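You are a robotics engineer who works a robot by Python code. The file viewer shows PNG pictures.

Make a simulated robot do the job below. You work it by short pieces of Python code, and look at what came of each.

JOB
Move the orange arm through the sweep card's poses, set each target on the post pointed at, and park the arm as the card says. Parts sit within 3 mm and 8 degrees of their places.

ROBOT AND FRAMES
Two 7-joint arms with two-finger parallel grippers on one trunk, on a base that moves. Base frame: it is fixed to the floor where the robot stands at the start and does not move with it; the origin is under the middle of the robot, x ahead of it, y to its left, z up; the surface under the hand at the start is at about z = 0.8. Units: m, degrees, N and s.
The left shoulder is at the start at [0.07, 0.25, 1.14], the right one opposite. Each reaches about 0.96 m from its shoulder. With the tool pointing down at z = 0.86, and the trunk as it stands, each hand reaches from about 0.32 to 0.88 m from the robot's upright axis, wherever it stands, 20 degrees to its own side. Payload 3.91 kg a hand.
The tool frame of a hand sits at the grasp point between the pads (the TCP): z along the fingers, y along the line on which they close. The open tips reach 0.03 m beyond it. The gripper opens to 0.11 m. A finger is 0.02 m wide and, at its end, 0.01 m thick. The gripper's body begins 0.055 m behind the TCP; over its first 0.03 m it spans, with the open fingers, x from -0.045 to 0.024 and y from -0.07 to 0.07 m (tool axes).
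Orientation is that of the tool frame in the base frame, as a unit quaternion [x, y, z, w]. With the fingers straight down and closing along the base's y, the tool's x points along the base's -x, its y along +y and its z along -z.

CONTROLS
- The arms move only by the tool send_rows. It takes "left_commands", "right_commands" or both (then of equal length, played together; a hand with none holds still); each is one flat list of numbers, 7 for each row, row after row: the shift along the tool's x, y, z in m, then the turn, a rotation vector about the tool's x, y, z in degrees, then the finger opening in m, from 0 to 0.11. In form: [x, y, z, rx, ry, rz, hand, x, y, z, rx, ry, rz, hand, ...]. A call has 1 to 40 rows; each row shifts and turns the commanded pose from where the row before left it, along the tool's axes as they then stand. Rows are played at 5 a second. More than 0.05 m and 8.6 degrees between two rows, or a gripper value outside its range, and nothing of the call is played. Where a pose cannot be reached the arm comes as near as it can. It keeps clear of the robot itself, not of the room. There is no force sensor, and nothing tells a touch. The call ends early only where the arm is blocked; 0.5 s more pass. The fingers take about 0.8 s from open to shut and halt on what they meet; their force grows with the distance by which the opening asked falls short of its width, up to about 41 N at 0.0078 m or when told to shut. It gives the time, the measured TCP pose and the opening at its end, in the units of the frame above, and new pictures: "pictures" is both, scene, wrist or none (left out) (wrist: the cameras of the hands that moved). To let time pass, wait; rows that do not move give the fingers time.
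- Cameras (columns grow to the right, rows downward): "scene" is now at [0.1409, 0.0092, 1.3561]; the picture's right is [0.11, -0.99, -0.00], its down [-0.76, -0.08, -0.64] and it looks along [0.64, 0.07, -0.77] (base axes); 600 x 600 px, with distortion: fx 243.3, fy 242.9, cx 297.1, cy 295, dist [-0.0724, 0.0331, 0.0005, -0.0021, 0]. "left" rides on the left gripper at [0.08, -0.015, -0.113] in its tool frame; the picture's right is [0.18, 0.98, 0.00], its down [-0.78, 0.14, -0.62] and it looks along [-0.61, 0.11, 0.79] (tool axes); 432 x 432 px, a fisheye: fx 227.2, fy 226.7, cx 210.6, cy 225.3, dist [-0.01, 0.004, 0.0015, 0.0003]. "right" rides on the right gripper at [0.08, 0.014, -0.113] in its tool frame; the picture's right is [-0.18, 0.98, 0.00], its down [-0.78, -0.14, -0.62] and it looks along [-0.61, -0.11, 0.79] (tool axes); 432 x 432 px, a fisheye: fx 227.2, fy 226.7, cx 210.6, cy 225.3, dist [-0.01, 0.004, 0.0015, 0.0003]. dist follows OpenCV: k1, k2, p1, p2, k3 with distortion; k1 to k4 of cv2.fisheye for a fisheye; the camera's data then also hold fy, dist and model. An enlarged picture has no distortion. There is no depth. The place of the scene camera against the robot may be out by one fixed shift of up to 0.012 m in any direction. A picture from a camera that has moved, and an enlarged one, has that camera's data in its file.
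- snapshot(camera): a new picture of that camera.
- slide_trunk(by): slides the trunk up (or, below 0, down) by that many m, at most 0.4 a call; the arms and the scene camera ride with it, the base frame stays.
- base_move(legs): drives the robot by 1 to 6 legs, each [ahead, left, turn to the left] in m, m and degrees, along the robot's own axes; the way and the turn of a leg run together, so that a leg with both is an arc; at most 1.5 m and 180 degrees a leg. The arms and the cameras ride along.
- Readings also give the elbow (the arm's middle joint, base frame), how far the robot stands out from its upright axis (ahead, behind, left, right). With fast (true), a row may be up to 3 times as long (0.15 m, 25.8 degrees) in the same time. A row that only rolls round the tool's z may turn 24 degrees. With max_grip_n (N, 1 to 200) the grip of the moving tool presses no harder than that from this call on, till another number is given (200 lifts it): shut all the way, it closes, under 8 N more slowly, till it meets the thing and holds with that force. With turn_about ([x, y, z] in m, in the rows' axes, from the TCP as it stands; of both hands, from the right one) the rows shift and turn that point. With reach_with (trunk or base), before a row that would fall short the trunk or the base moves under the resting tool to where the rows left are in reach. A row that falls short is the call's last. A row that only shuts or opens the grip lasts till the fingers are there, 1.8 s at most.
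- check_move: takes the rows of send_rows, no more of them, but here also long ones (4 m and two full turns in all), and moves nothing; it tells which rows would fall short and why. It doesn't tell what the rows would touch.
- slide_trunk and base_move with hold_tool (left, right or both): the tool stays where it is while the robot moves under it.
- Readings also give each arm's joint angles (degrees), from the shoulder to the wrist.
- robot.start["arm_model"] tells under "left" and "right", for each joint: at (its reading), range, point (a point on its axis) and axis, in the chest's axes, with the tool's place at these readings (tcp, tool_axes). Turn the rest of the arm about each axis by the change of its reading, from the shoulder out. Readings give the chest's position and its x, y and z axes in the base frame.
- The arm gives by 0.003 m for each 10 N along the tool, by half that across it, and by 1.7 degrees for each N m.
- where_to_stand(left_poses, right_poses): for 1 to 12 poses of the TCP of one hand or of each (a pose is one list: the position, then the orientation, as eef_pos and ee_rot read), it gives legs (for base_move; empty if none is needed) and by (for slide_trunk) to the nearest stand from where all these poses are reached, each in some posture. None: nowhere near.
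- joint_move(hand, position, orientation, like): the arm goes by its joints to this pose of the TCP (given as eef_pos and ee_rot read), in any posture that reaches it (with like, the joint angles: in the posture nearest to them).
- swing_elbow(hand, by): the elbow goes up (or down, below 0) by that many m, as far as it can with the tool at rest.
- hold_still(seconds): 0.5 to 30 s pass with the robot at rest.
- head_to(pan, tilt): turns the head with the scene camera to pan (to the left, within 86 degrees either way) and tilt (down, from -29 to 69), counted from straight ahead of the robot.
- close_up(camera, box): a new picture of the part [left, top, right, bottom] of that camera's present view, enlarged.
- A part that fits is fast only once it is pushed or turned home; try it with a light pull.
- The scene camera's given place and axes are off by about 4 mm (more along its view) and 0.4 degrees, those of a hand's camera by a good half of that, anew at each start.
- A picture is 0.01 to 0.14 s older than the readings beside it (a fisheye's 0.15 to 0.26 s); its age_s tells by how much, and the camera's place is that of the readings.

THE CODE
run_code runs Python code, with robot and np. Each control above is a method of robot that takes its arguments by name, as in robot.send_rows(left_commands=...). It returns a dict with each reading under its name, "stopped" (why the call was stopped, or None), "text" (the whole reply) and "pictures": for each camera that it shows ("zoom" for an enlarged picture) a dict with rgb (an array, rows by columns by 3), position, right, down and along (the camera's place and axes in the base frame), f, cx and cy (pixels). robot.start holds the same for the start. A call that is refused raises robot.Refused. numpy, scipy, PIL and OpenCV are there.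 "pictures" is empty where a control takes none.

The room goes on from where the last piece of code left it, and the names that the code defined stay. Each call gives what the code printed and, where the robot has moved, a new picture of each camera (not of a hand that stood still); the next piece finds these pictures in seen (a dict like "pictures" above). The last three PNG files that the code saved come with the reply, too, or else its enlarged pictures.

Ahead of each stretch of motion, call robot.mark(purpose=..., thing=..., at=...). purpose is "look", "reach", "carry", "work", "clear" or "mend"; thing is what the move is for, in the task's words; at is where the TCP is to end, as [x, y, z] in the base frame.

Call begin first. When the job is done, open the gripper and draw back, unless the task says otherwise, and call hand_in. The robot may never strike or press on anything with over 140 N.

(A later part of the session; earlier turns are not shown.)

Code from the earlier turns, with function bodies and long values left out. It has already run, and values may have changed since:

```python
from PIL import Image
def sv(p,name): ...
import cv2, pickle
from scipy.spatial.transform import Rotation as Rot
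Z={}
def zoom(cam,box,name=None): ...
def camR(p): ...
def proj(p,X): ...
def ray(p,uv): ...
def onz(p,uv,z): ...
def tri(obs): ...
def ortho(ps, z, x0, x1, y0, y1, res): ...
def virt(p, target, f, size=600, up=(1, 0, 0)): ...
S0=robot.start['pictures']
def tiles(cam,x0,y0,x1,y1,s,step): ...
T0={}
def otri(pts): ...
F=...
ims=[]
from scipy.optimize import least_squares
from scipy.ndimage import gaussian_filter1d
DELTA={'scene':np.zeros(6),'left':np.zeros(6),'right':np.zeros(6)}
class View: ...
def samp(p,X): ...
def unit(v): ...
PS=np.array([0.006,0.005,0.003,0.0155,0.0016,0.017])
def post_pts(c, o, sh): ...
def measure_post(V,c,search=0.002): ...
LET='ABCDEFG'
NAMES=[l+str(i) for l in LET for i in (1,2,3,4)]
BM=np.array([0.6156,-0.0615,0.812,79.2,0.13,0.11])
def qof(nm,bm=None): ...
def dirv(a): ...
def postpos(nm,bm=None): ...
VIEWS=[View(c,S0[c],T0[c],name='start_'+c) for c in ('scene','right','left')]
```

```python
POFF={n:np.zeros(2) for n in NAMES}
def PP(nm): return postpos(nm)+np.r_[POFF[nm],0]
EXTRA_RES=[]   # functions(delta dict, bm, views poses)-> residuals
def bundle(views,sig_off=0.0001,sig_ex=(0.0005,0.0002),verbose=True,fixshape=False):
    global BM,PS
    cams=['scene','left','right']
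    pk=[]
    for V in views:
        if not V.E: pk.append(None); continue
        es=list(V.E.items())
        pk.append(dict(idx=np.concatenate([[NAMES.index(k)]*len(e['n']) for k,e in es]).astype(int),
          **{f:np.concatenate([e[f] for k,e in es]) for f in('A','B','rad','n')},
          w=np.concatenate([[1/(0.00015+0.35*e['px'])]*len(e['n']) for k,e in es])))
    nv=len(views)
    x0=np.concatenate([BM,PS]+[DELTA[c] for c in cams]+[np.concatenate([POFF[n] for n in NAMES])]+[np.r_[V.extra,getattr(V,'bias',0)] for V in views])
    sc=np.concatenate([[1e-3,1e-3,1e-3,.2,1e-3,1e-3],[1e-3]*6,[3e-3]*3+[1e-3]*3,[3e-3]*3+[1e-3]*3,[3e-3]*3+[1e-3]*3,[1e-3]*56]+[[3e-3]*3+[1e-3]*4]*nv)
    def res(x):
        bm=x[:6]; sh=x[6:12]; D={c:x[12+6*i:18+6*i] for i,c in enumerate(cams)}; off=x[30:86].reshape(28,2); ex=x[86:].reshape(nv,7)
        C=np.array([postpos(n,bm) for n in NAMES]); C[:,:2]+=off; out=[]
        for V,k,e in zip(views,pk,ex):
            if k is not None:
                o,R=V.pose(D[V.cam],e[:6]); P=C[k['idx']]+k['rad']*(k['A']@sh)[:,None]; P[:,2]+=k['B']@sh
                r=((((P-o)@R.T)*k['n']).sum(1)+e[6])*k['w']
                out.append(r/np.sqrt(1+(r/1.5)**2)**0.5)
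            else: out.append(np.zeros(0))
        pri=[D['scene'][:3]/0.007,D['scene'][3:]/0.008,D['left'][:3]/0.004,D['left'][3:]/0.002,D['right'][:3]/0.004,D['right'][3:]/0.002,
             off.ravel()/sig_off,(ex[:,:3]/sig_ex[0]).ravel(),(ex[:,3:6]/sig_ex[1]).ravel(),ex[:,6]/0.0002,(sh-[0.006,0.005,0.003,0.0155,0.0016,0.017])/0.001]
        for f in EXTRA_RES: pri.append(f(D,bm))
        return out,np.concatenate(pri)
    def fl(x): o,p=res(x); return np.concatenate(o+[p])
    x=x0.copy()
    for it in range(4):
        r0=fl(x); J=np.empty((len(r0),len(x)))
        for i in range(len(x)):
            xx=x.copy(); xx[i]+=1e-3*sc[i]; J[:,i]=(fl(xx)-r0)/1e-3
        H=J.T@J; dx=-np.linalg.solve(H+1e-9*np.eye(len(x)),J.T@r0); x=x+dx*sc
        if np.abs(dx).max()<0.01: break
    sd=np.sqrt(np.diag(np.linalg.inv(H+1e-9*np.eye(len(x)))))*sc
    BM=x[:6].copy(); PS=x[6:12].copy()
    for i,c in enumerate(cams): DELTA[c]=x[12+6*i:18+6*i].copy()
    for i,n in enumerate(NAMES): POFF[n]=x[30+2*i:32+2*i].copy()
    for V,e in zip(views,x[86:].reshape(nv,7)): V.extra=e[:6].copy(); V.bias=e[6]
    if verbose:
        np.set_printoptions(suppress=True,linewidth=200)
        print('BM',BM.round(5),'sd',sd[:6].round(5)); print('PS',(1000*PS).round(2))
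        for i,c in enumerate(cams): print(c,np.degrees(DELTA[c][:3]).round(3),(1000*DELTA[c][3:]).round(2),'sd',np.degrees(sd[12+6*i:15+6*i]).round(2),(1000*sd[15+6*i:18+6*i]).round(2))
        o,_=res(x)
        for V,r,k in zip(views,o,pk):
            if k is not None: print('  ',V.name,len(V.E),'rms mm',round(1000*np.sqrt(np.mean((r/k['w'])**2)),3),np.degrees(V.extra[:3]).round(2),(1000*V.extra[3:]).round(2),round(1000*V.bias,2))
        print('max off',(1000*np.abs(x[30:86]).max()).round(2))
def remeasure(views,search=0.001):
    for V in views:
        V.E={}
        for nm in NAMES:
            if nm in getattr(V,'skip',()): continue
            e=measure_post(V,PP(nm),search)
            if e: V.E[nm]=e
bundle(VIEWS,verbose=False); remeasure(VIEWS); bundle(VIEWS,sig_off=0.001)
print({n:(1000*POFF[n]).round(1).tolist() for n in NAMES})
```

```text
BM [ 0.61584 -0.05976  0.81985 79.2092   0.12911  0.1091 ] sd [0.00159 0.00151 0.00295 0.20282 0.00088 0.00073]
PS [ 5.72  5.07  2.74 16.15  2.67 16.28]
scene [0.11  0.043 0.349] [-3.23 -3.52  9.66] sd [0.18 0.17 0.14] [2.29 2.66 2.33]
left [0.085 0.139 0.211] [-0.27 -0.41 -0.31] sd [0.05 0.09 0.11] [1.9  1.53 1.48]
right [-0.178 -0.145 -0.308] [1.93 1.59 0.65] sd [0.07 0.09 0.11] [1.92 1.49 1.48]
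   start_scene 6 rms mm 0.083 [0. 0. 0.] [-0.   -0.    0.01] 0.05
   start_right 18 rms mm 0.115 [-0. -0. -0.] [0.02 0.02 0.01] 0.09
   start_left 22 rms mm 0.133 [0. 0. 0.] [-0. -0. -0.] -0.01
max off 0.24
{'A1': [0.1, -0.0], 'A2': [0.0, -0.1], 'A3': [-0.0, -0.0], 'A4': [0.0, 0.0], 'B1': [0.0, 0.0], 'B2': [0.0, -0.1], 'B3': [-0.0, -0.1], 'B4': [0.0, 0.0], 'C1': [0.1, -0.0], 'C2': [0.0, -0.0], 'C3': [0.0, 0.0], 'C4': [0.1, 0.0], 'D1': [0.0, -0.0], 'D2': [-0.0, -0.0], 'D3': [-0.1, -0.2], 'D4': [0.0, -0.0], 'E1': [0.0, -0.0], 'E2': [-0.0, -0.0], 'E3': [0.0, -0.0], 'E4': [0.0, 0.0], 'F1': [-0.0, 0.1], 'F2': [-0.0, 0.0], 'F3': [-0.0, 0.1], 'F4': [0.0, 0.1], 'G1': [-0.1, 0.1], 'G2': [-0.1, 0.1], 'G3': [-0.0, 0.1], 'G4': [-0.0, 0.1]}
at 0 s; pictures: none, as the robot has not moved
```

```python
remeasure(VIEWS,0.003); bundle(VIEWS,verbose=False); remeasure(VIEWS,0.002); bundle(VIEWS)
def drawpost(q,im,c,col=(0,255,0)):
    a=np.radians(np.arange(0,361,10)); cir=np.stack([np.cos(a),np.sin(a),0*a],-1)
    for r,z in ((PS[0],0),(PS[0],PS[1]),(PS[2],PS[3]),(PS[4],PS[5])):
        cv2.polylines(im,[(proj(q,c+r*cir+[0,0,z])*16).astype(np.int32)],False,col,1,cv2.LINE_AA,4)
ims=[]
for V,f in zip(VIEWS,(6000,5000,5000)):
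    q=virt(V.pics(),PP('F2')+[0,0,0.008],f,400,up=(0,0,1)); im=q['rgb'].copy(); drawpost(q,im,PP('F2')); ims.append(im)
Image.fromarray(np.hstack(ims)).save('a.png')
```

```text
BM [ 0.61568 -0.05952  0.82044 79.21264  0.12885  0.10898] sd [0.00155 0.00147 0.00292 0.13887 0.00073 0.00062]
PS [ 5.65  5.18  2.7  16.12  2.69 16.17]
scene [0.17  0.157 0.362] [-2.13 -4.3  10.66] sd [0.04 0.1  0.11] [1.71 1.95 2.19]
left [0.094 0.134 0.246] [-0.3  -0.71 -0.4 ] sd [0.05 0.09 0.11] [1.9  1.52 1.47]
right [-0.224 -0.161 -0.279] [2.39 1.93 0.87] sd [0.07 0.09 0.11] [1.92 1.48 1.47]
   start_scene 25 rms mm 0.065 [0. 0. 0.] [-0.   -0.    0.01] 0.11
   start_right 19 rms mm 0.122 [-0. -0. -0.] [0.02 0.02 0.01] 0.13
   start_left 22 rms mm 0.132 [0. 0. 0.] [-0.   -0.01 -0.  ] 0.03
max off 0.08
at 0 s; pictures: a.png
```

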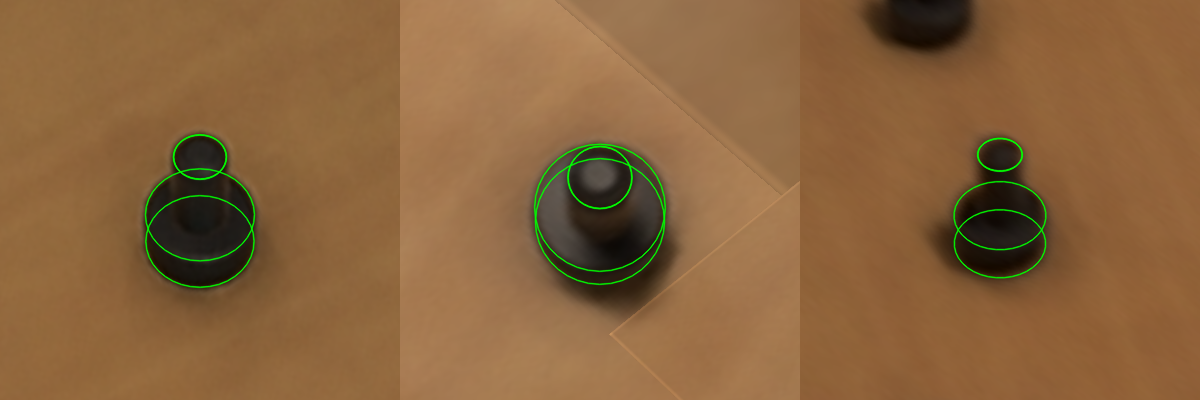

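```python
init={'b1':(273,243),'b2':(319,255),'b3':(342,247),'b4':(489,268),'r1':(321,244),'r2':(361,258),'r3':(388,259),'r4':(443,254),'r5':(212,327),
'g1':(378,248),'g2':(444,267),'g3':(200,312),'g4':(153,349),'w1':(408,250),'w2':(484,291),'w3':(182,311),'w4':(210,348),'w5':(122,348)}
Vs=VIEWS[0]; Vs.tiles+= [Z['s_back3'],Z['s_back1'],Z['s_back2']]
CORN=np.array([[x,y,z] for z in(-1,1) for x,y in((-1,-1),(1,-1),(1,1),(-1,1))],float)*0.5
EDG=[(0,1,(0,-1,0),(0,0,-1)),(1,2,(1,0,0),(0,0,-1)),(2,3,(0,1,0),(0,0,-1)),(3,0,(-1,0,0),(0,0,-1)),
(4,5,(0,-1,0),(0,0,1)),(5,6,(1,0,0),(0,0,1)),(6,7,(0,1,0),(0,0,1)),(7,4,(-1,0,0),(0,0,1)),
(0,4,(-1,0,0),(0,-1,0)),(1,5,(1,0,0),(0,-1,0)),(2,6,(1,0,0),(0,1,0)),(3,7,(-1,0,0),(0,1,0))]
def Rz(a): return Rot.from_euler('z',a,degrees=True).as_matrix()
def cube_pts(c,R,sz,o,npt=7,inner=True):
    L=[];T=[];S=[];ID=[]; oc=R.T@(o-c)
    for k,(i,j,n1,n2) in enumerate(EDG):
        mid=(CORN[i]+CORN[j])/2*sz; vv=unit(oc-mid); f1=vv@n1; f2=vv@n2
        if max(f1,f2)<0.0: continue
        sil=min(f1,f2)<0
        if not sil and (not inner or min(f1,f2)<0.15): continue
        for t in np.linspace(0.15,0.85,npt): L.append(CORN[i]*(1-t)+CORN[j]*t); T.append(CORN[j]-CORN[i]); S.append(sil); ID.append(k)
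    L=np.array(L); P=c+(L*sz)@R.T; T=np.array(T)@R.T; m=unit(np.cross(P-o,T)); m*=np.sign((m*(P-c)).sum(1))[:,None]
    return L,P,T,m,np.array(S),np.array(ID)
def drawcube(q,im,c,R,sz,col=(255,255,0)):
    uv=proj(q,c+(CORN*sz)@R.T); oc=R.T@(np.asarray(q['position'])-c)
    for i,j,n1,n2 in EDG:
        vv=oc-(CORN[i]+CORN[j])/2*sz
        if max(vv@n1,vv@n2)>0: cv2.line(im,tuple((uv[i]*16).astype(int)),tuple((uv[j]*16).astype(int)),col,1,cv2.LINE_AA,4)
def cscore(p,c,R,sz,w=0.0008):
    L,P,T,m,S,_=cube_pts(c,R,sz,p['position'],4,False)
    I=samp(p,np.stack([P+w*m,P-w*m],1)); return np.clip(np.linalg.norm(I[:,0]-I[:,1],axis=1),0,40).mean()
def cube_init(V,c,sz,rng=0.004):
    p=V.best(c,0.016); q=virt(p,c,np.linalg.norm(c-p['position'])/0.0003,200); q['rgb']=cv2.GaussianBlur(q['rgb'],(0,0),1.2).astype(np.float32)
    g=np.arange(-rng,rng+1e-9,0.0007); SH=np.stack(np.meshgrid(g,g,[0.]),-1).reshape(-1,1,3); best=(-1,)
    for yaw in range(0,90,5):
        L,P,T,m,S,_=cube_pts(c,Rz(yaw),sz,q['position'],4,False)
        s=np.clip(np.linalg.norm(samp(q,P+SH+0.0008*m)-samp(q,P+SH-0.0008*m),axis=-1),0,60).mean(1)
        if s.max()>best[0]: best=(s.max(),c+SH[s.argmax(),0],yaw)
    return best
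CS=np.array([0.018,0.018,0.018]); ZT=0.807
CUBE={}
for k,uv in init.items():
    c=onz(Vs.pics()[0],uv,ZT+0.009); s,c,yaw=cube_init(Vs,c,CS); CUBE[k]=np.r_[c[:2],yaw]
def cubec(k): return np.r_[CUBE[k][:2],ZT+CS[2]/2]
def sheet(V,keys,name,res=0.00025,n=200,cols=6):
    ims=[]
    for k in keys:
        c=cubec(k); p=V.best(c,0.012)
        if p is None: im=np.zeros((n,n,3),np.uint8)
        else:
            q=virt(p,c,np.linalg.norm(c-p['position'])/res,n); im=q['rgb'].copy(); drawcube(q,im,c,Rz(CUBE[k][2]),CS)
        cv2.putText(im,k,(5,20),0,0.6,(255,255,255),1); ims.append(im)
    while len(ims)%cols: ims.append(np.zeros((n,n,3),np.uint8))
    Image.fromarray(np.vstack([np.hstack(ims[i:i+cols]) for i in range(0,len(ims),cols)])).save(name)
for V in VIEWS: sheet(V,list(CUBE),'c_'+V.cam+'.png')
print({k:v.round(4).tolist() for k,v in CUBE.items()})
```

```text
{'b1': [0.8152, 0.173, 40.0], 'b2': [0.7687, 0.0083, 45.0], 'b3': [0.8172, -0.0681, 0.0], 'b4': [0.7821, -0.5531, 10.0], 'r1': [0.8252, 0.0039, 65.0], 'r2': [0.7717, -0.129, 60.0], 'r3': [0.7768, -0.2165, 25.0], 'r4': [0.831, -0.4123, 5.0], 'r5': [0.4566, 0.2662, 80.0], 'g1': [0.8308, -0.191, 40.0], 'g2': [0.7603, -0.3982, 75.0], 'g3': [0.4981, 0.315, 55.0], 'g4': [0.3787, 0.3906, 0.0], 'w1': [0.8332, -0.2949, 85.0], 'w2': [0.6695, -0.4925, 0.0], 'w3': [0.4968, 0.3687, 5.0], 'w4': [0.3978, 0.2518, 10.0], 'w5': [0.3706, 0.4696, 80.0]}
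at 0 s; pictures: c_scene.png, c_right.png, c_left.png
```

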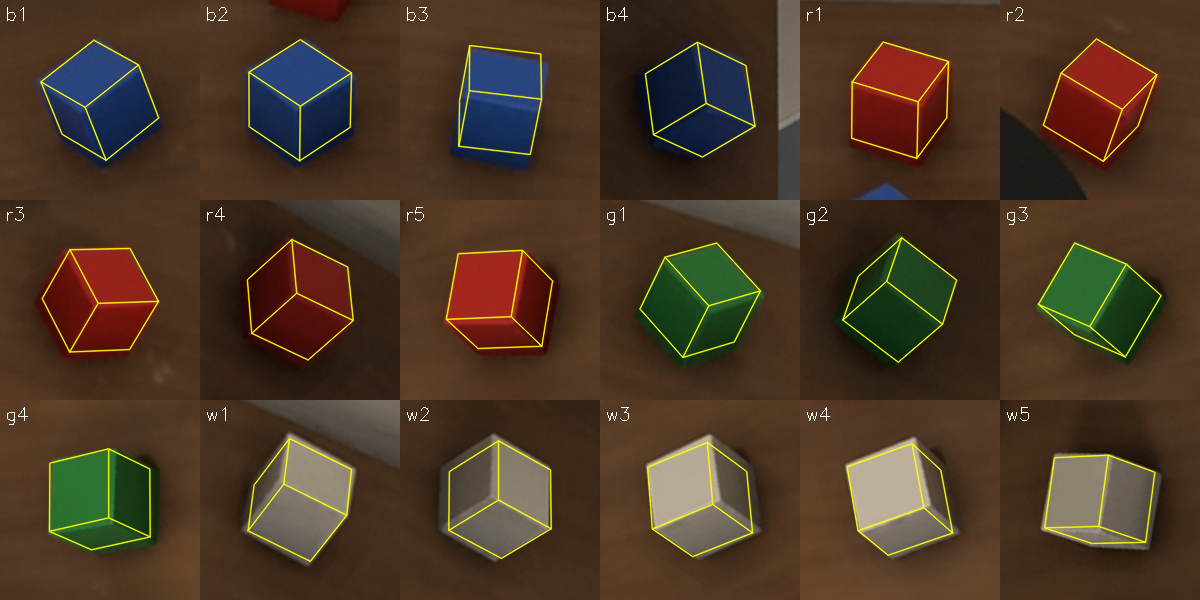

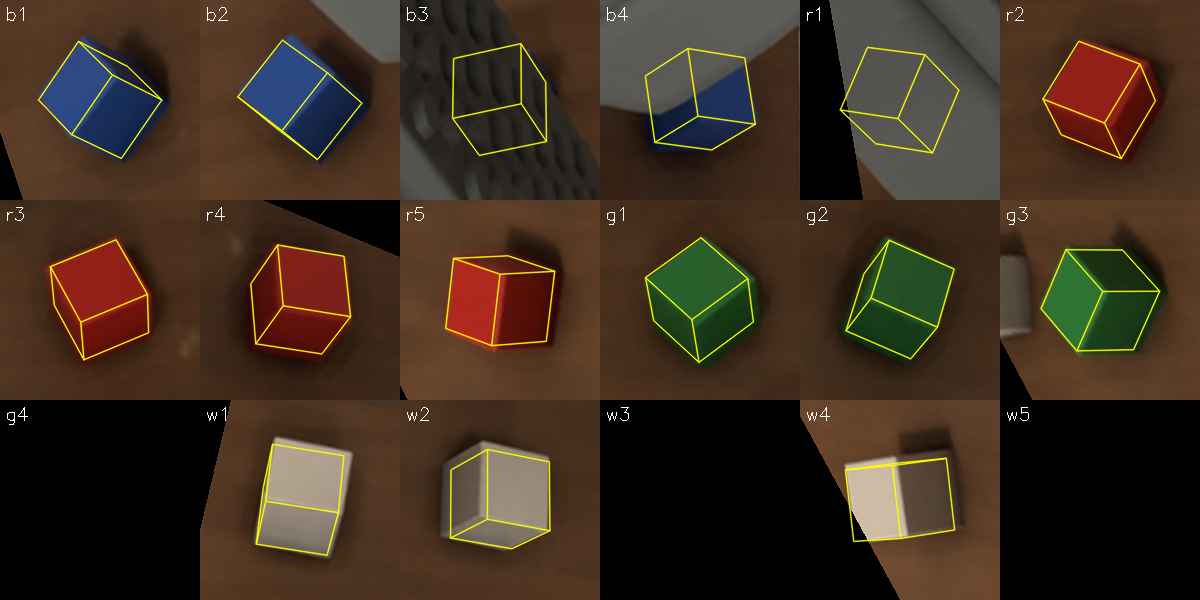

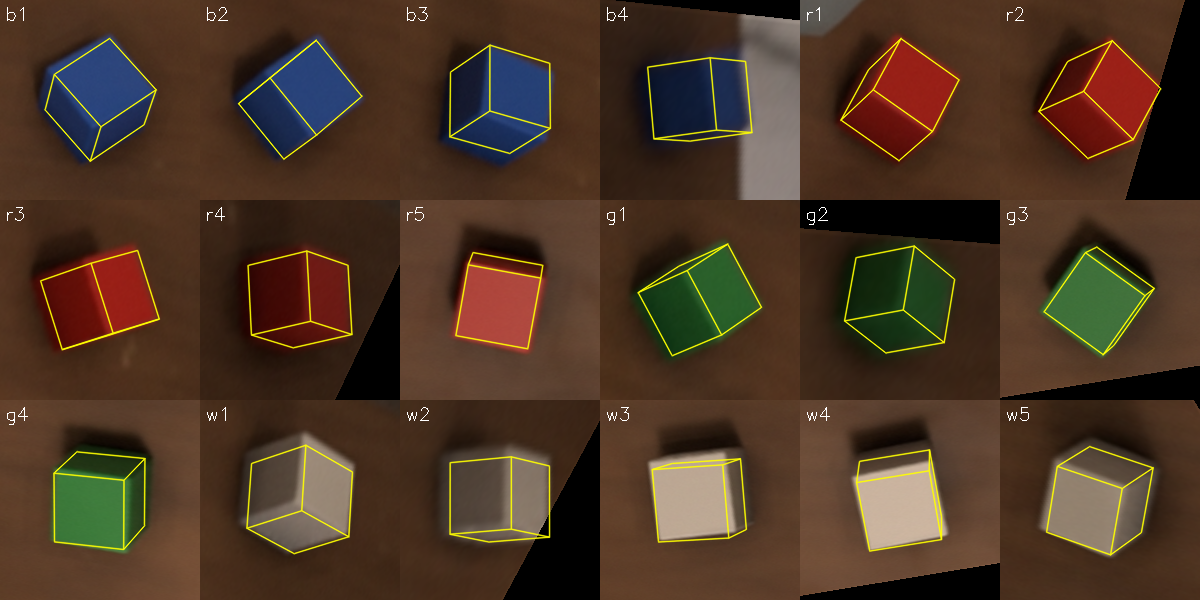

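```python
def chroma(I,col):
    I=I+8; s=I.sum(-1)
    r,g,b=I[...,0]/s,I[...,1]/s,I[...,2]/s
    return {'r':r-0.5*(g+b),'g':g-r,'b':b-r,'w':b-r}[col]
def measure_cube(V,c,R,sz,col,search=0.0015,npt=7,mask=None,inner=True):
    p=V.best(c,0.014)
    if p is None: return None
    o,Rc=V.pose(); L,P,T,m,S,ID=cube_pts(c,R,sz,o,npt,inner)
    e1=unit(np.cross(c-o,[0.01,0.02,1])); px=0.001/np.linalg.norm(np.diff(proj(p,np.array([c,c+0.001*e1])),axis=0))
    st=max(0.00003,min(0.0001,px/3)); k=int(max(search,1.5*px)/st); pad=int(max(0.0007,1.5*px)/st); ss=np.arange(-k-pad,k+pad+1)*st
    I=np.mean([samp(p,P[:,None]+ss[None,:,None]*m[:,None]+t*T[:,None]) for t in np.linspace(-0.0008,0.0008,5)],0)
    I=gaussian_filter1d(I,max(1,0.5*px/st),axis=1)
    # colour step across the edge
    dI=np.gradient(I,axis=1); G=np.linalg.norm(dI,axis=-1)
    ch=chroma(I,col)
    lp=np.roll(ch,pad,1)-np.roll(ch,-pad,1)   # inside minus outside
    wgt=np.where(S[:,None],np.clip(lp/0.06,0.02,1),1)
    Gw=(G*wgt)[:,pad:-pad]*np.exp(-0.5*(ss[pad:-pad]/(1.3*k*st))**2); am=Gw.argmax(1); s0=ss[pad:-pad][am]
    win=np.abs(ss[None]-s0[:,None])<=max(1.2*px,0.0003)
    Gm=G*win; Gp=np.clip(Gm-0.5*Gm.max(1,keepdims=True),0,None); s=(Gp*ss).sum(1)/np.maximum(Gp.sum(1),1e-9)
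    ar=np.arange(len(P)); ci=I[ar,am]; co=I[ar,am+2*pad]; con=np.linalg.norm(ci-co,axis=1)
    thr={'r':0.33,'g':0.02,'b':0.05,'w':-0.16}[col]
    ok=(am>0)&(am<Gw.shape[1]-1)&(con>10)&(chroma(ci,col)>thr)&(S|(chroma(co,col)>thr))
    if mask is not None: ok&=mask(P,L,S,ID)
    if ok.sum()<6: return None
    nn=unit(np.cross(P+s[:,None]*m-o,T)); nn*=np.sign((nn*m).sum(1))[:,None]
    return dict(L=L[ok],n=(nn@Rc.T)[ok],S=S[ok],px=px,frac=ok.mean(),E=(P+s[:,None]*m)[ok],ID=ID[ok],con=con[ok])
def cres(V,e,c,R,sz):
    o,Rc=V.pose(); P=c+(e['L']*sz)@R.T
    return (((P-o)@Rc.T)*e['n']).sum(1)
def fit_cubes(views,keys,free_global=True,search=0.0015,minfrac=0.6,verbose=True):
    global ZT,CS
    ob=[(i,V,measure_cube(V,cubec(k),Rz(CUBE[k][2]),CS,k[0],search)) for i,k in enumerate(keys) for V in views if k not in getattr(V,'skip',())]
    ob=[o for o in ob if o[2] is not None and o[2]['frac']>minfrac]
    x0=np.concatenate([[ZT,CS[0],CS[2]]]+[CUBE[k]*[1,1,1e-4] for k in keys])
    def f(x,split=False):
        sz=np.array([x[1],x[1],x[2]]); out=[]
        for i,V,e in ob:
            q=x[3+3*i:6+3*i]; out.append(cres(V,e,np.r_[q[:2],x[0]+x[2]/2],Rz(q[2]*1e4),sz)/(0.0001+0.4*e['px'])*np.where(e['S'],1,0.5))
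        if split: return out
        return np.concatenate(out+[(x[:3]-x0[:3])/(0.01 if free_global else 1e-6),(x[3:]-x0[3:])/0.02])
    r=least_squares(f,x0,loss='soft_l1',x_scale=1e-3); x=r.x
    ZT=x[0]; CS=np.array([x[1],x[1],x[2]])
    for i,k in enumerate(keys): CUBE[k]=x[3+3*i:6+3*i]*[1,1,1e4]
    if verbose:
        print('ZT',round(ZT,4),CS.round(5)); o=f(x,True)
        for i,k in enumerate(keys): print(k,CUBE[k].round(4),[(V.name,round(1000*np.sqrt(np.mean(r**2))*(0.0001+0.4*e['px']),2)) for (j,V,e),r in zip(ob,o) if j==i])
CS=np.array([0.02]*3); ZT=0.8055
VIEWS[1].skip={'b3','r1','b4'}
for k in CUBE:
    s,c,yaw=cube_init(Vs,cubec(k),CS,0.003); CUBE[k]=np.r_[c[:2],yaw]
fit_cubes(VIEWS,list(CUBE),search=0.002,verbose=False); fit_cubes(VIEWS,list(CUBE),verbose=False); fit_cubes(VIEWS,list(CUBE),search=0.001)
for V in VIEWS: sheet(V,list(CUBE),'c_'+V.cam+'.png')
```

```text
ZT 0.8044 [0.01959 0.01959 0.01935]
b1 [ 0.8163  0.1737 35.2246] [('start_scene', np.float64(0.13)), ('start_right', np.float64(0.18)), ('start_left', np.float64(0.11))]
b2 [ 0.7698  0.008  40.0009] [('start_scene', np.float64(0.14)), ('start_right', np.float64(0.14)), ('start_left', np.float64(0.15))]
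b3 [ 0.8161 -0.0682 82.7052] [('start_scene', np.float64(0.15)), ('start_left', np.float64(0.09))]
b4 [ 0.7831 -0.5538 18.9717] [('start_scene', np.float64(0.14)), ('start_left', np.float64(0.33))]
r1 [ 0.826   0.0036 66.91  ] [('start_scene', np.float64(0.1)), ('start_left', np.float64(0.14))]
r2 [ 0.7722 -0.1298 61.873 ] [('start_scene', np.float64(0.12)), ('start_right', np.float64(0.1)), ('start_left', np.float64(0.21))]
r3 [ 0.7775 -0.2164 24.9204] [('start_scene', np.float64(0.13)), ('start_right', np.float64(0.09)), ('start_left', np.float64(0.14))]
r4 [ 0.8315 -0.4125  3.0229] [('start_scene', np.float64(0.11)), ('start_right', np.float64(0.14)), ('start_left', np.float64(0.21))]
r5 [ 0.4562  0.2663 78.4171] [('start_scene', np.float64(0.12)), ('start_right', np.float64(0.2)), ('start_left', np.float64(0.15))]
g1 [ 0.8312 -0.1917 42.0558] [('start_scene', np.float64(0.12)), ('start_right', np.float64(0.09)), ('start_left', np.float64(0.16))]
g2 [ 0.7611 -0.398  73.4925] [('start_scene', np.float64(0.13)), ('start_right', np.float64(0.23)), ('start_left', np.float64(0.28))]
g3 [ 0.4982  0.3156 54.1966] [('start_scene', np.float64(0.15)), ('start_right', np.float64(0.21)), ('start_left', np.float64(0.17))]
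g4 [ 0.3786  0.3905 86.6385] [('start_scene', np.float64(0.13)), ('start_left', np.float64(0.13))]
w1 [ 0.8356 -0.2958 81.7945] [('start_scene', np.float64(0.16)), ('start_right', np.float64(0.2)), ('start_left', np.float64(0.18))]
w2 [ 0.6709 -0.4922 -2.6278] [('start_scene', np.float64(0.09)), ('start_right', np.float64(0.09)), ('start_left', np.float64(0.28))]
w3 [0.4983 0.3687 7.9135] [('start_scene', np.float64(0.07)), ('start_left', np.float64(0.19))]
w4 [ 0.3987  0.2519 11.8273] [('start_scene', np.float64(0.21)), ('start_right', np.float64(0.26)), ('start_left', np.float64(0.39))]
w5 [ 0.3708  0.4706 76.8806] [('start_scene', np.float64(0.1)), ('start_left', np.float64(0.15))]
at 0 s; pictures: c_scene.png, c_right.png, c_left.png
```

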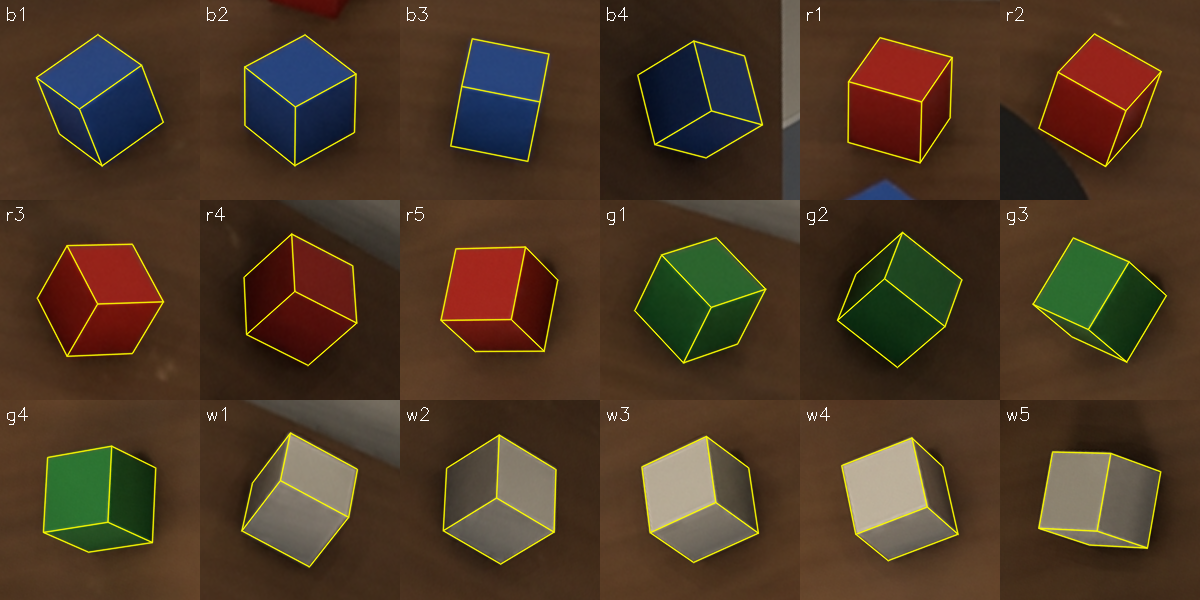

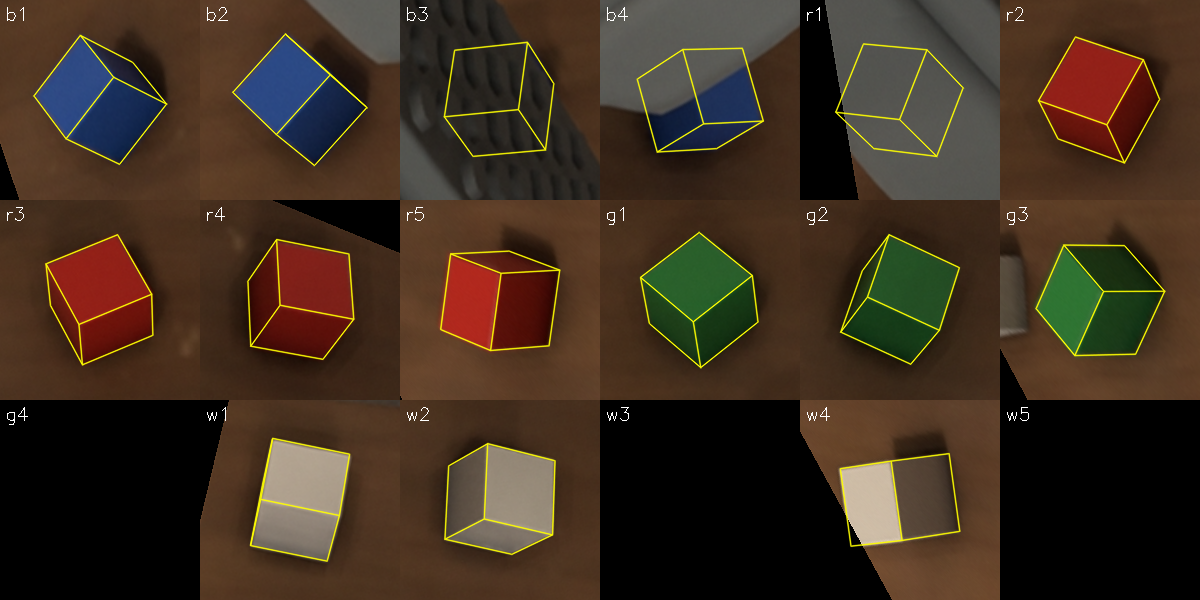

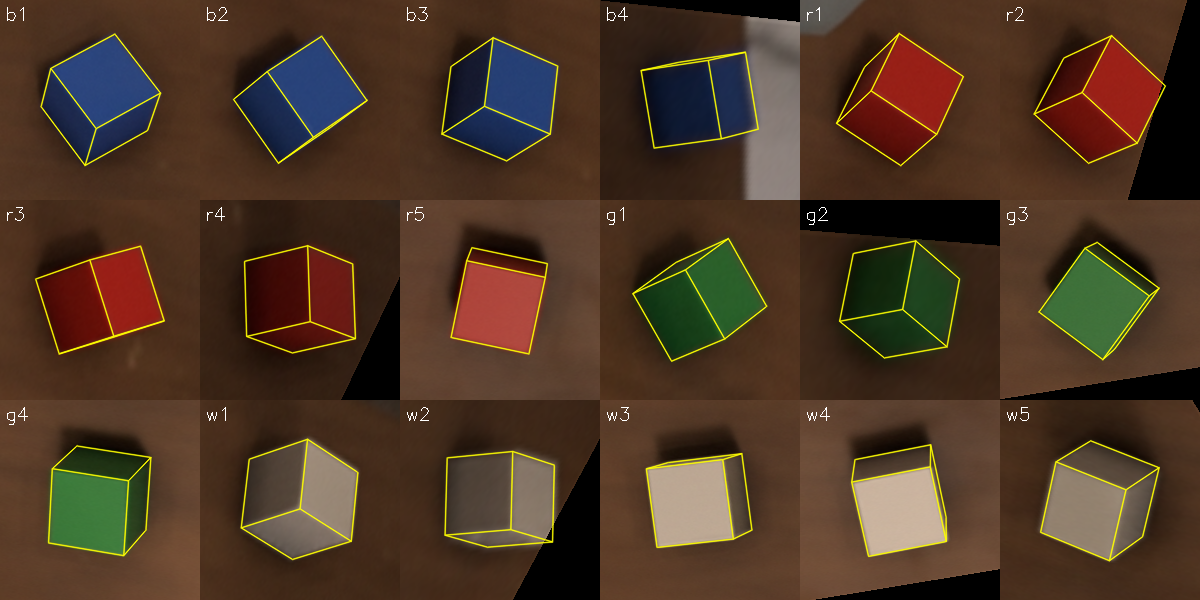

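```python
def planeimg(ps,O,U,Vv,nu,nv):
    u,v=np.meshgrid(np.arange(nu),np.arange(nv)); G=np.asarray(O)+u[...,None]*np.asarray(U)+v[...,None]*np.asarray(Vv)
    out=np.zeros(G.shape[:2]+(3,),np.uint8)
    for p in ps:
        uv=proj(p,G).astype(np.float32); h,w=p['rgb'].shape[:2]
        ok=(uv[...,0]>=0)&(uv[...,0]<=w-1)&(uv[...,1]>=0)&(uv[...,1]<=h-1)
        im=cv2.remap(np.ascontiguousarray(p['rgb']),uv[...,0],uv[...,1],cv2.INTER_CUBIC); out[ok]=im[ok]
    return out
ims=[planeimg(V.pics()[:1],[0.9,0.9,1.2],[0,-0.0015,0],[0,0,-0.0015],1200,350) for V in VIEWS]
Image.fromarray(np.clip((np.vstack(ims).astype(float)-60)*2.2,0,255).astype(np.uint8)).save('a.png')
Image.fromarray(np.vstack([ortho(V.pics(),ZT,0.70,0.95,-0.7,0.5,0.001) for V in VIEWS])).save('b.png')
```

```text
at 0 s; pictures: a.png, b.png
```

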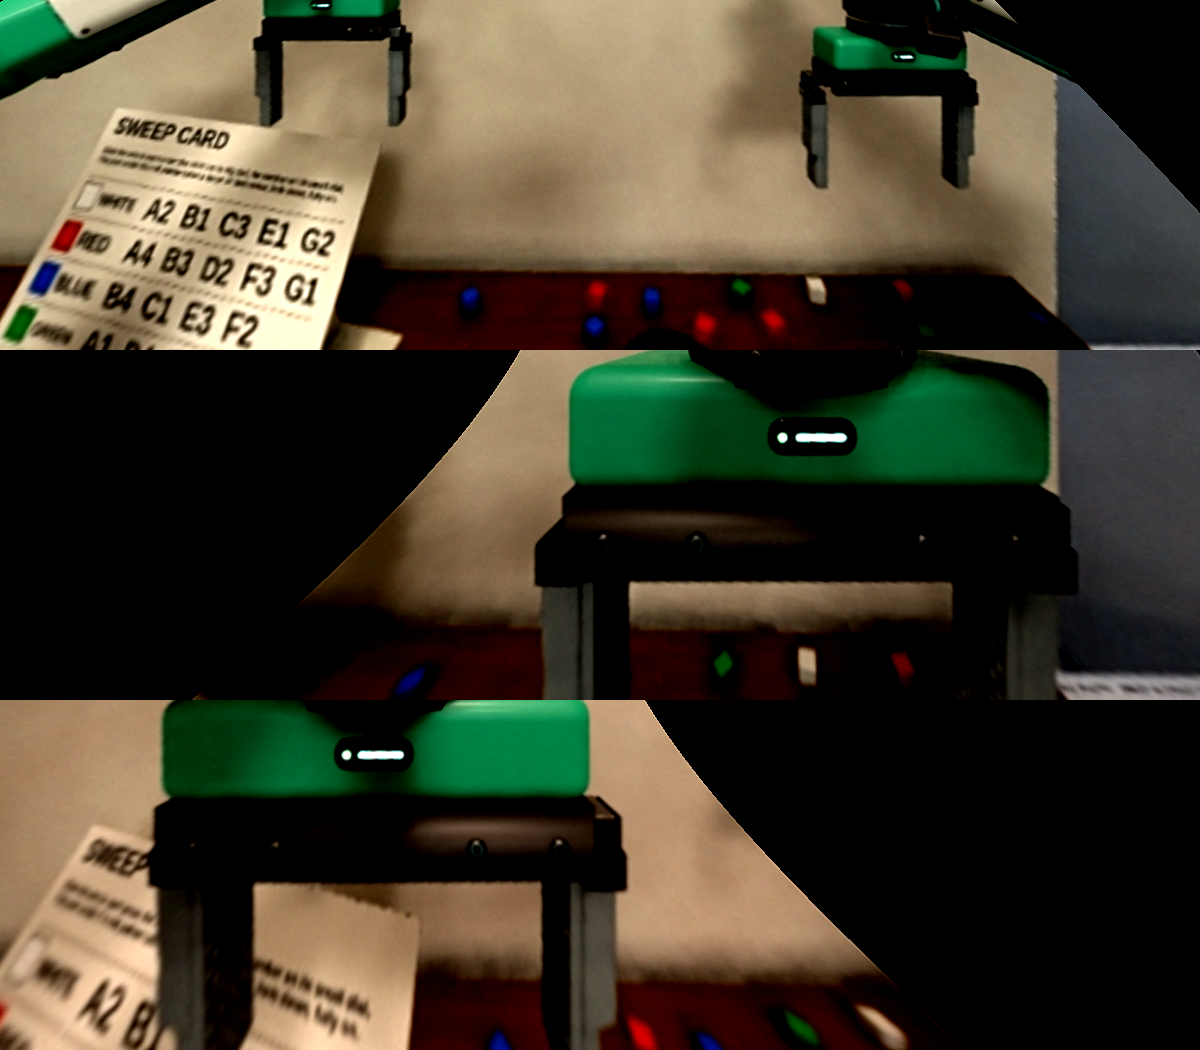

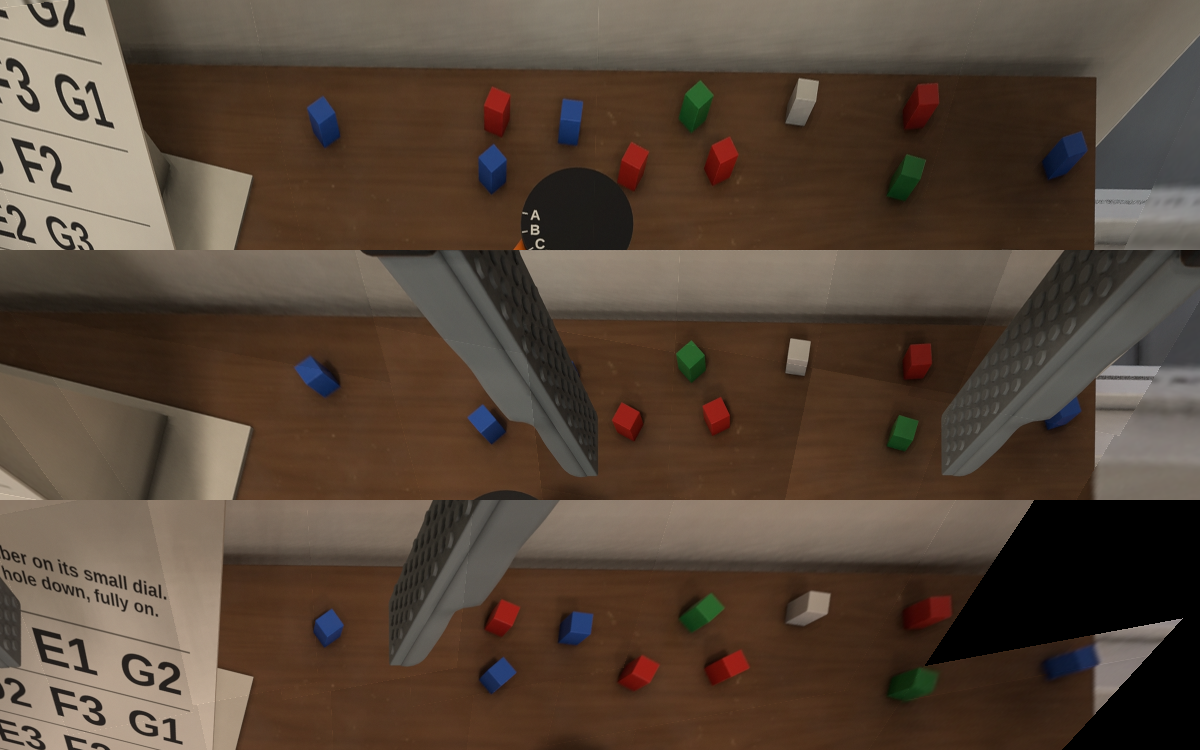

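```python
Vr,Vl=VIEWS[1],VIEWS[2]
zc=Vs.cp(robot.close_up(camera='scene', box=[95,150,255,310])['pictures']['zoom'])
print('card TR',tri([(zc,(498,131)),(Vl.pics()[0],(198,236))]))
print('card TL',tri([(zc,(43,44)),(Vl.pics()[0],(376,291))]))
print('card BR',onz(zc,(472,525),ZT),'BL',onz(zc,(81,406),ZT))
def t3(a,b,c):
    ob=[(V.cp(Z['v_'+V.cam]),uv) for V,uv in zip(VIEWS,(a,b,c)) if uv is not None]
    return ob
# re-aimed views again with the adjusted cameras
for V in VIEWS: Z['v_'+V.cam]=virt(V.pics(),[0.46,0.0,0.875],3200 if V.cam=='scene' else 2500,600)
Image.fromarray(np.hstack([Z['v_'+c]['rgb'] for c in('scene','right','left')])).save('a.png')
import inspect
print([m for m in dir(robot) if not m.startswith('_')])
r=robot.check_move(right_commands=[0.14,0.24,0.22,0,0,-24,0.04]); print(r['text']); print(r.keys())
```

```text
card TR (array([0.73627422, 0.25895807, 1.06321197]), [np.float64(1.46), np.float64(1.46)])
card TL (array([0.81754776, 0.6450805 , 1.07188223]), [np.float64(0.97), np.float64(0.97)])
card BR [0.59238731 0.29466708 0.80440113] BL [0.6919945  0.7023033  0.80440113]
['Refused', 'start']
every row is in reach
dict_keys(['stopped', 'text', 'every row is in reach', 'pictures'])
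at 0 s; pictures: scene, a.png
```

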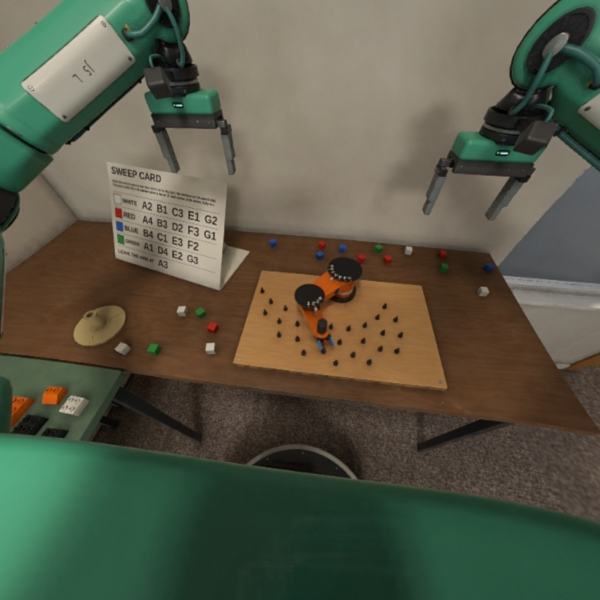

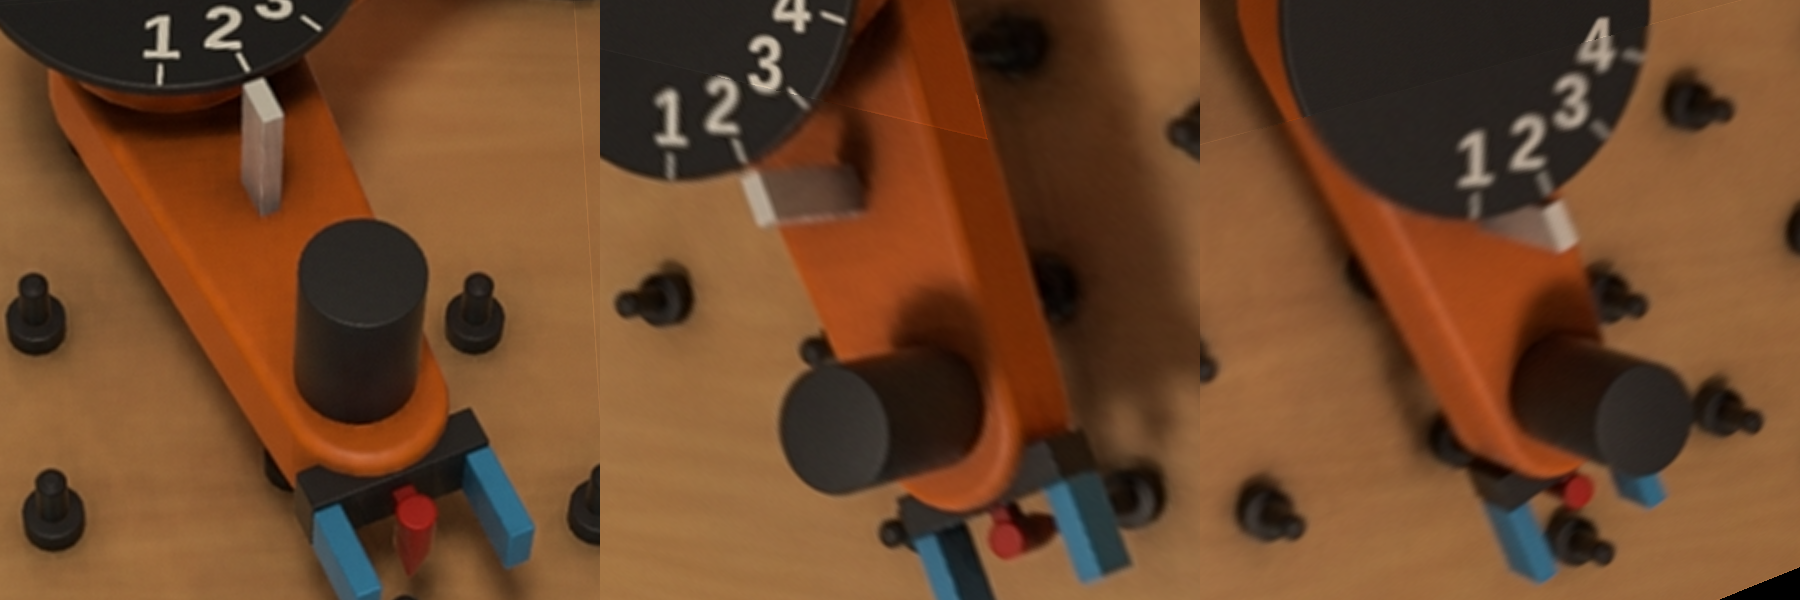

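```python
zs,zr,zl=Z['v_scene'],Z['v_right'],Z['v_left']
def T3(a,b,c):
    X,e=tri([(z,uv) for z,uv in zip((zs,zr,zl),(a,b,c)) if uv is not None]); return X,e
q1,q2=qof('D2'); elb=BM[:3]+BM[4]*dirv(q1); u2=dirv(q1+q2); n2=dirv(q1+q2+90)
def loc(X): d=X-elb; return np.round([d@u2,d@n2,d[2]],4)
for nm,a,b,c in [('knobtop',(363.5,272.5),(234,429),(444,418.5)),('ptrtop',(416,513),(405.5,540.5),(378,491)),('ptrtip',(411,574),(455,526),None),
  ('tab',(263,101),(159,199),(360,226)),('bluetip',(520,531),(496,574),(454,491))]:
    X,e=T3(a,b,c); print(nm,X.round(4),e,loc(X))
X,_=T3((363.5,272.5),(234,429),(444,418.5))
print('knob dia',np.linalg.norm(onz(zs,(298,272.5),X[2])-onz(zs,(429,272.5),X[2])))
# knob foot: front of lower rim
for z in (0.865,0.87,0.875,0.88): print(z,proj(zs,np.r_[X[:2],z]+0.0105*unit(np.r_[(Vs.o-X)[:2],0])))
AM=robot.start['arm_model']
def chest(rd): return np.array(rd['chest position']),np.array(rd['chest axes']).T
def fk(h,q,ch=None):
    m=AM[h]; R=np.eye(3); t=np.zeros(3); pts=[]; axs=[]
    for i in range(7):
        p=np.array(m['point'][i]); a=unit(m['axis'][i]); pts.append(R@p+t); axs.append(R@a)
        Ri=Rot.from_rotvec(a*np.radians(q[i]-m['at'][i])).as_matrix(); t=R@(p-Ri@p)+t; R=R@Ri
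    P=R@np.array(m['tcp'])+t; Rt=R@np.array(m['tool_axes']).T; pts=np.array(pts); axs=np.array(axs)
    c,Rc=ch if ch is not None else chest(RD)
    return c+Rc@P,Rc@Rt,c+pts@Rc.T,axs@Rc.T
RD=robot.start
for h in('left','right'): 
    P,R,pts,_=fk(h,RD[h+'_joint angles']); print(P.round(4),RD[h+'_eef_pos'],pts.round(3).tolist())
```

```text
knobtop [ 0.4424 -0.0097  0.9105] [np.float64(0.02), np.float64(0.07), np.float64(0.09)] [0.0831 0.0002 0.0901]
ptrtop [ 0.4186 -0.02    0.8722] [np.float64(0.02), np.float64(0.05), np.float64(0.03)] [ 0.1091 -0.0001  0.0517]
ptrtip [ 0.4176 -0.0198  0.8528] [np.float64(0.53), np.float64(0.53)] [ 0.1099 -0.0007  0.0323]
tab [0.4792 0.0071 0.9078] [np.float64(0.09), np.float64(0.08), np.float64(0.02)] [0.0427 0.0001 0.0874]
bluetip [ 0.4154 -0.038   0.8724] [np.float64(0.35), np.float64(0.69), np.float64(0.84)] [0.1194 0.015  0.052 ]
knob dia 0.021652888659393424
0.865 [349.35161267 465.54640145]
0.87 [350.47715207 451.13641045]
0.875 [351.61976975 436.50777064]
0.88 [352.77985738 421.65546751]
[0.6228 0.2585 1.169 ] [0.6276, 0.257, 1.1655] [[0.071, 0.175, 1.14], [0.071, 0.251, 1.14], [0.162, 0.328, 1.155], [0.384, 0.493, 1.199], [0.47, 0.427, 1.251], [0.622, 0.258, 1.359], [0.623, 0.258, 1.304]]
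[ 0.5776 -0.2492  1.1356] [0.5816, -0.2502, 1.1326] [[0.071, -0.174, 1.14], [0.071, -0.249, 1.14], [0.157, -0.332, 1.145], [0.372, -0.512, 1.165], [0.448, -0.436, 1.218], [0.577, -0.249, 1.326], [0.577, -0.249, 1.271]]
at 0 s; pictures: none, as the robot has not moved
```

```python
R0=np.diag([-1.,1,-1])
def TR(yaw,tilt=0): return Rz(yaw)@R0@Rot.from_euler('y',-tilt,degrees=True).as_matrix()
print(TR(0,20).round(2))
def meas(rd,h): return np.array(rd[h+'_eef_pos']),Rot.from_quat(rd[h+'_ee_rot']).as_matrix()
CMD={h:[*meas(RD,h),0.11] for h in('left','right')}
def torows(start,poses):
    p,R=start[0],start[1]; out=[]
    for P,Rn,w in poses:
        out+= [*(R.T@(P-p)),*np.degrees(Rot.from_matrix(R.T@Rn).as_rotvec()),w]; p,R=P,Rn
    return [float(x) for x in out]
def check(h,poses,start=None):
    return robot.check_move(**{h+'_commands':torows(start or CMD[h],poses)})['text']
LK=0.084*BM[4]/0.13
def knobpose(q1,q2,z,off=0):
    P=BM[:3]+BM[4]*dirv(q1)+LK*dirv(q1+q2); P[2]=z
    return P,TR(q1+q2-180+off),0.02
CARD={'w':'A2 B1 C3 E1 G2'.split(),'r':'A4 B3 D2 F3 G1'.split(),'b':'B4 C1 E3 F2'.split(),'g':'A1 D4 E2 G3'.split()}
SEQ=sum(CARD.values(),[])
for h in('right','left'):
  for off in (0,-30,30):
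    print(h,off,check(h,[knobpose(*qof(n),0.915,off) for n in ['D2','A2','A1','A4','C1','E1','G1','G3','D4','B4','B2']]))
```

```text
[[-0.94  0.    0.34]
 [ 0.    1.    0.  ]
 [-0.34  0.   -0.94]]
right 0 right hand would fall short: row 8, 9 (row 8: joint 7 at its end (1 is at the shoulder); short by 0.056 m and 40.0 degrees; another posture of the arm reaches the last pose; with reach_with the robot looks for a place from which the rows are in reach)
right -30 right hand would fall short: row 8, 9 (row 8: joint 7 at its end (1 is at the shoulder); short by 0.022 m and 15.0 degrees; another posture of the arm reaches the last pose; with reach_with the robot looks for a place from which the rows are in reach)
right 30 right hand would fall short: row 7, 8, 9, 10 (row 7: joint 7 at its end (1 is at the shoulder); short by 0.037 m and 12.0 degrees; another posture of the arm reaches the last pose; with reach_with the robot looks for a place from which the rows are in reach)
left 0 left hand would fall short: row 3 (row 3: joint 7 at its end (1 is at the shoulder); short by 0.007 m and 5.0 degrees; another posture of the arm reaches the last pose; with reach_with the robot looks for a place from which the rows are in reach)
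left -30 left hand would fall short: row 2, 3, 4 (row 2: joint 7 at its end (1 is at the shoulder); short by 0.01 m and 3.0 degrees; another posture of the arm reaches the last pose; with reach_with the robot looks for a place from which the rows are in reach)
left 30 every row is in reach
at 0 s; pictures: scene
```

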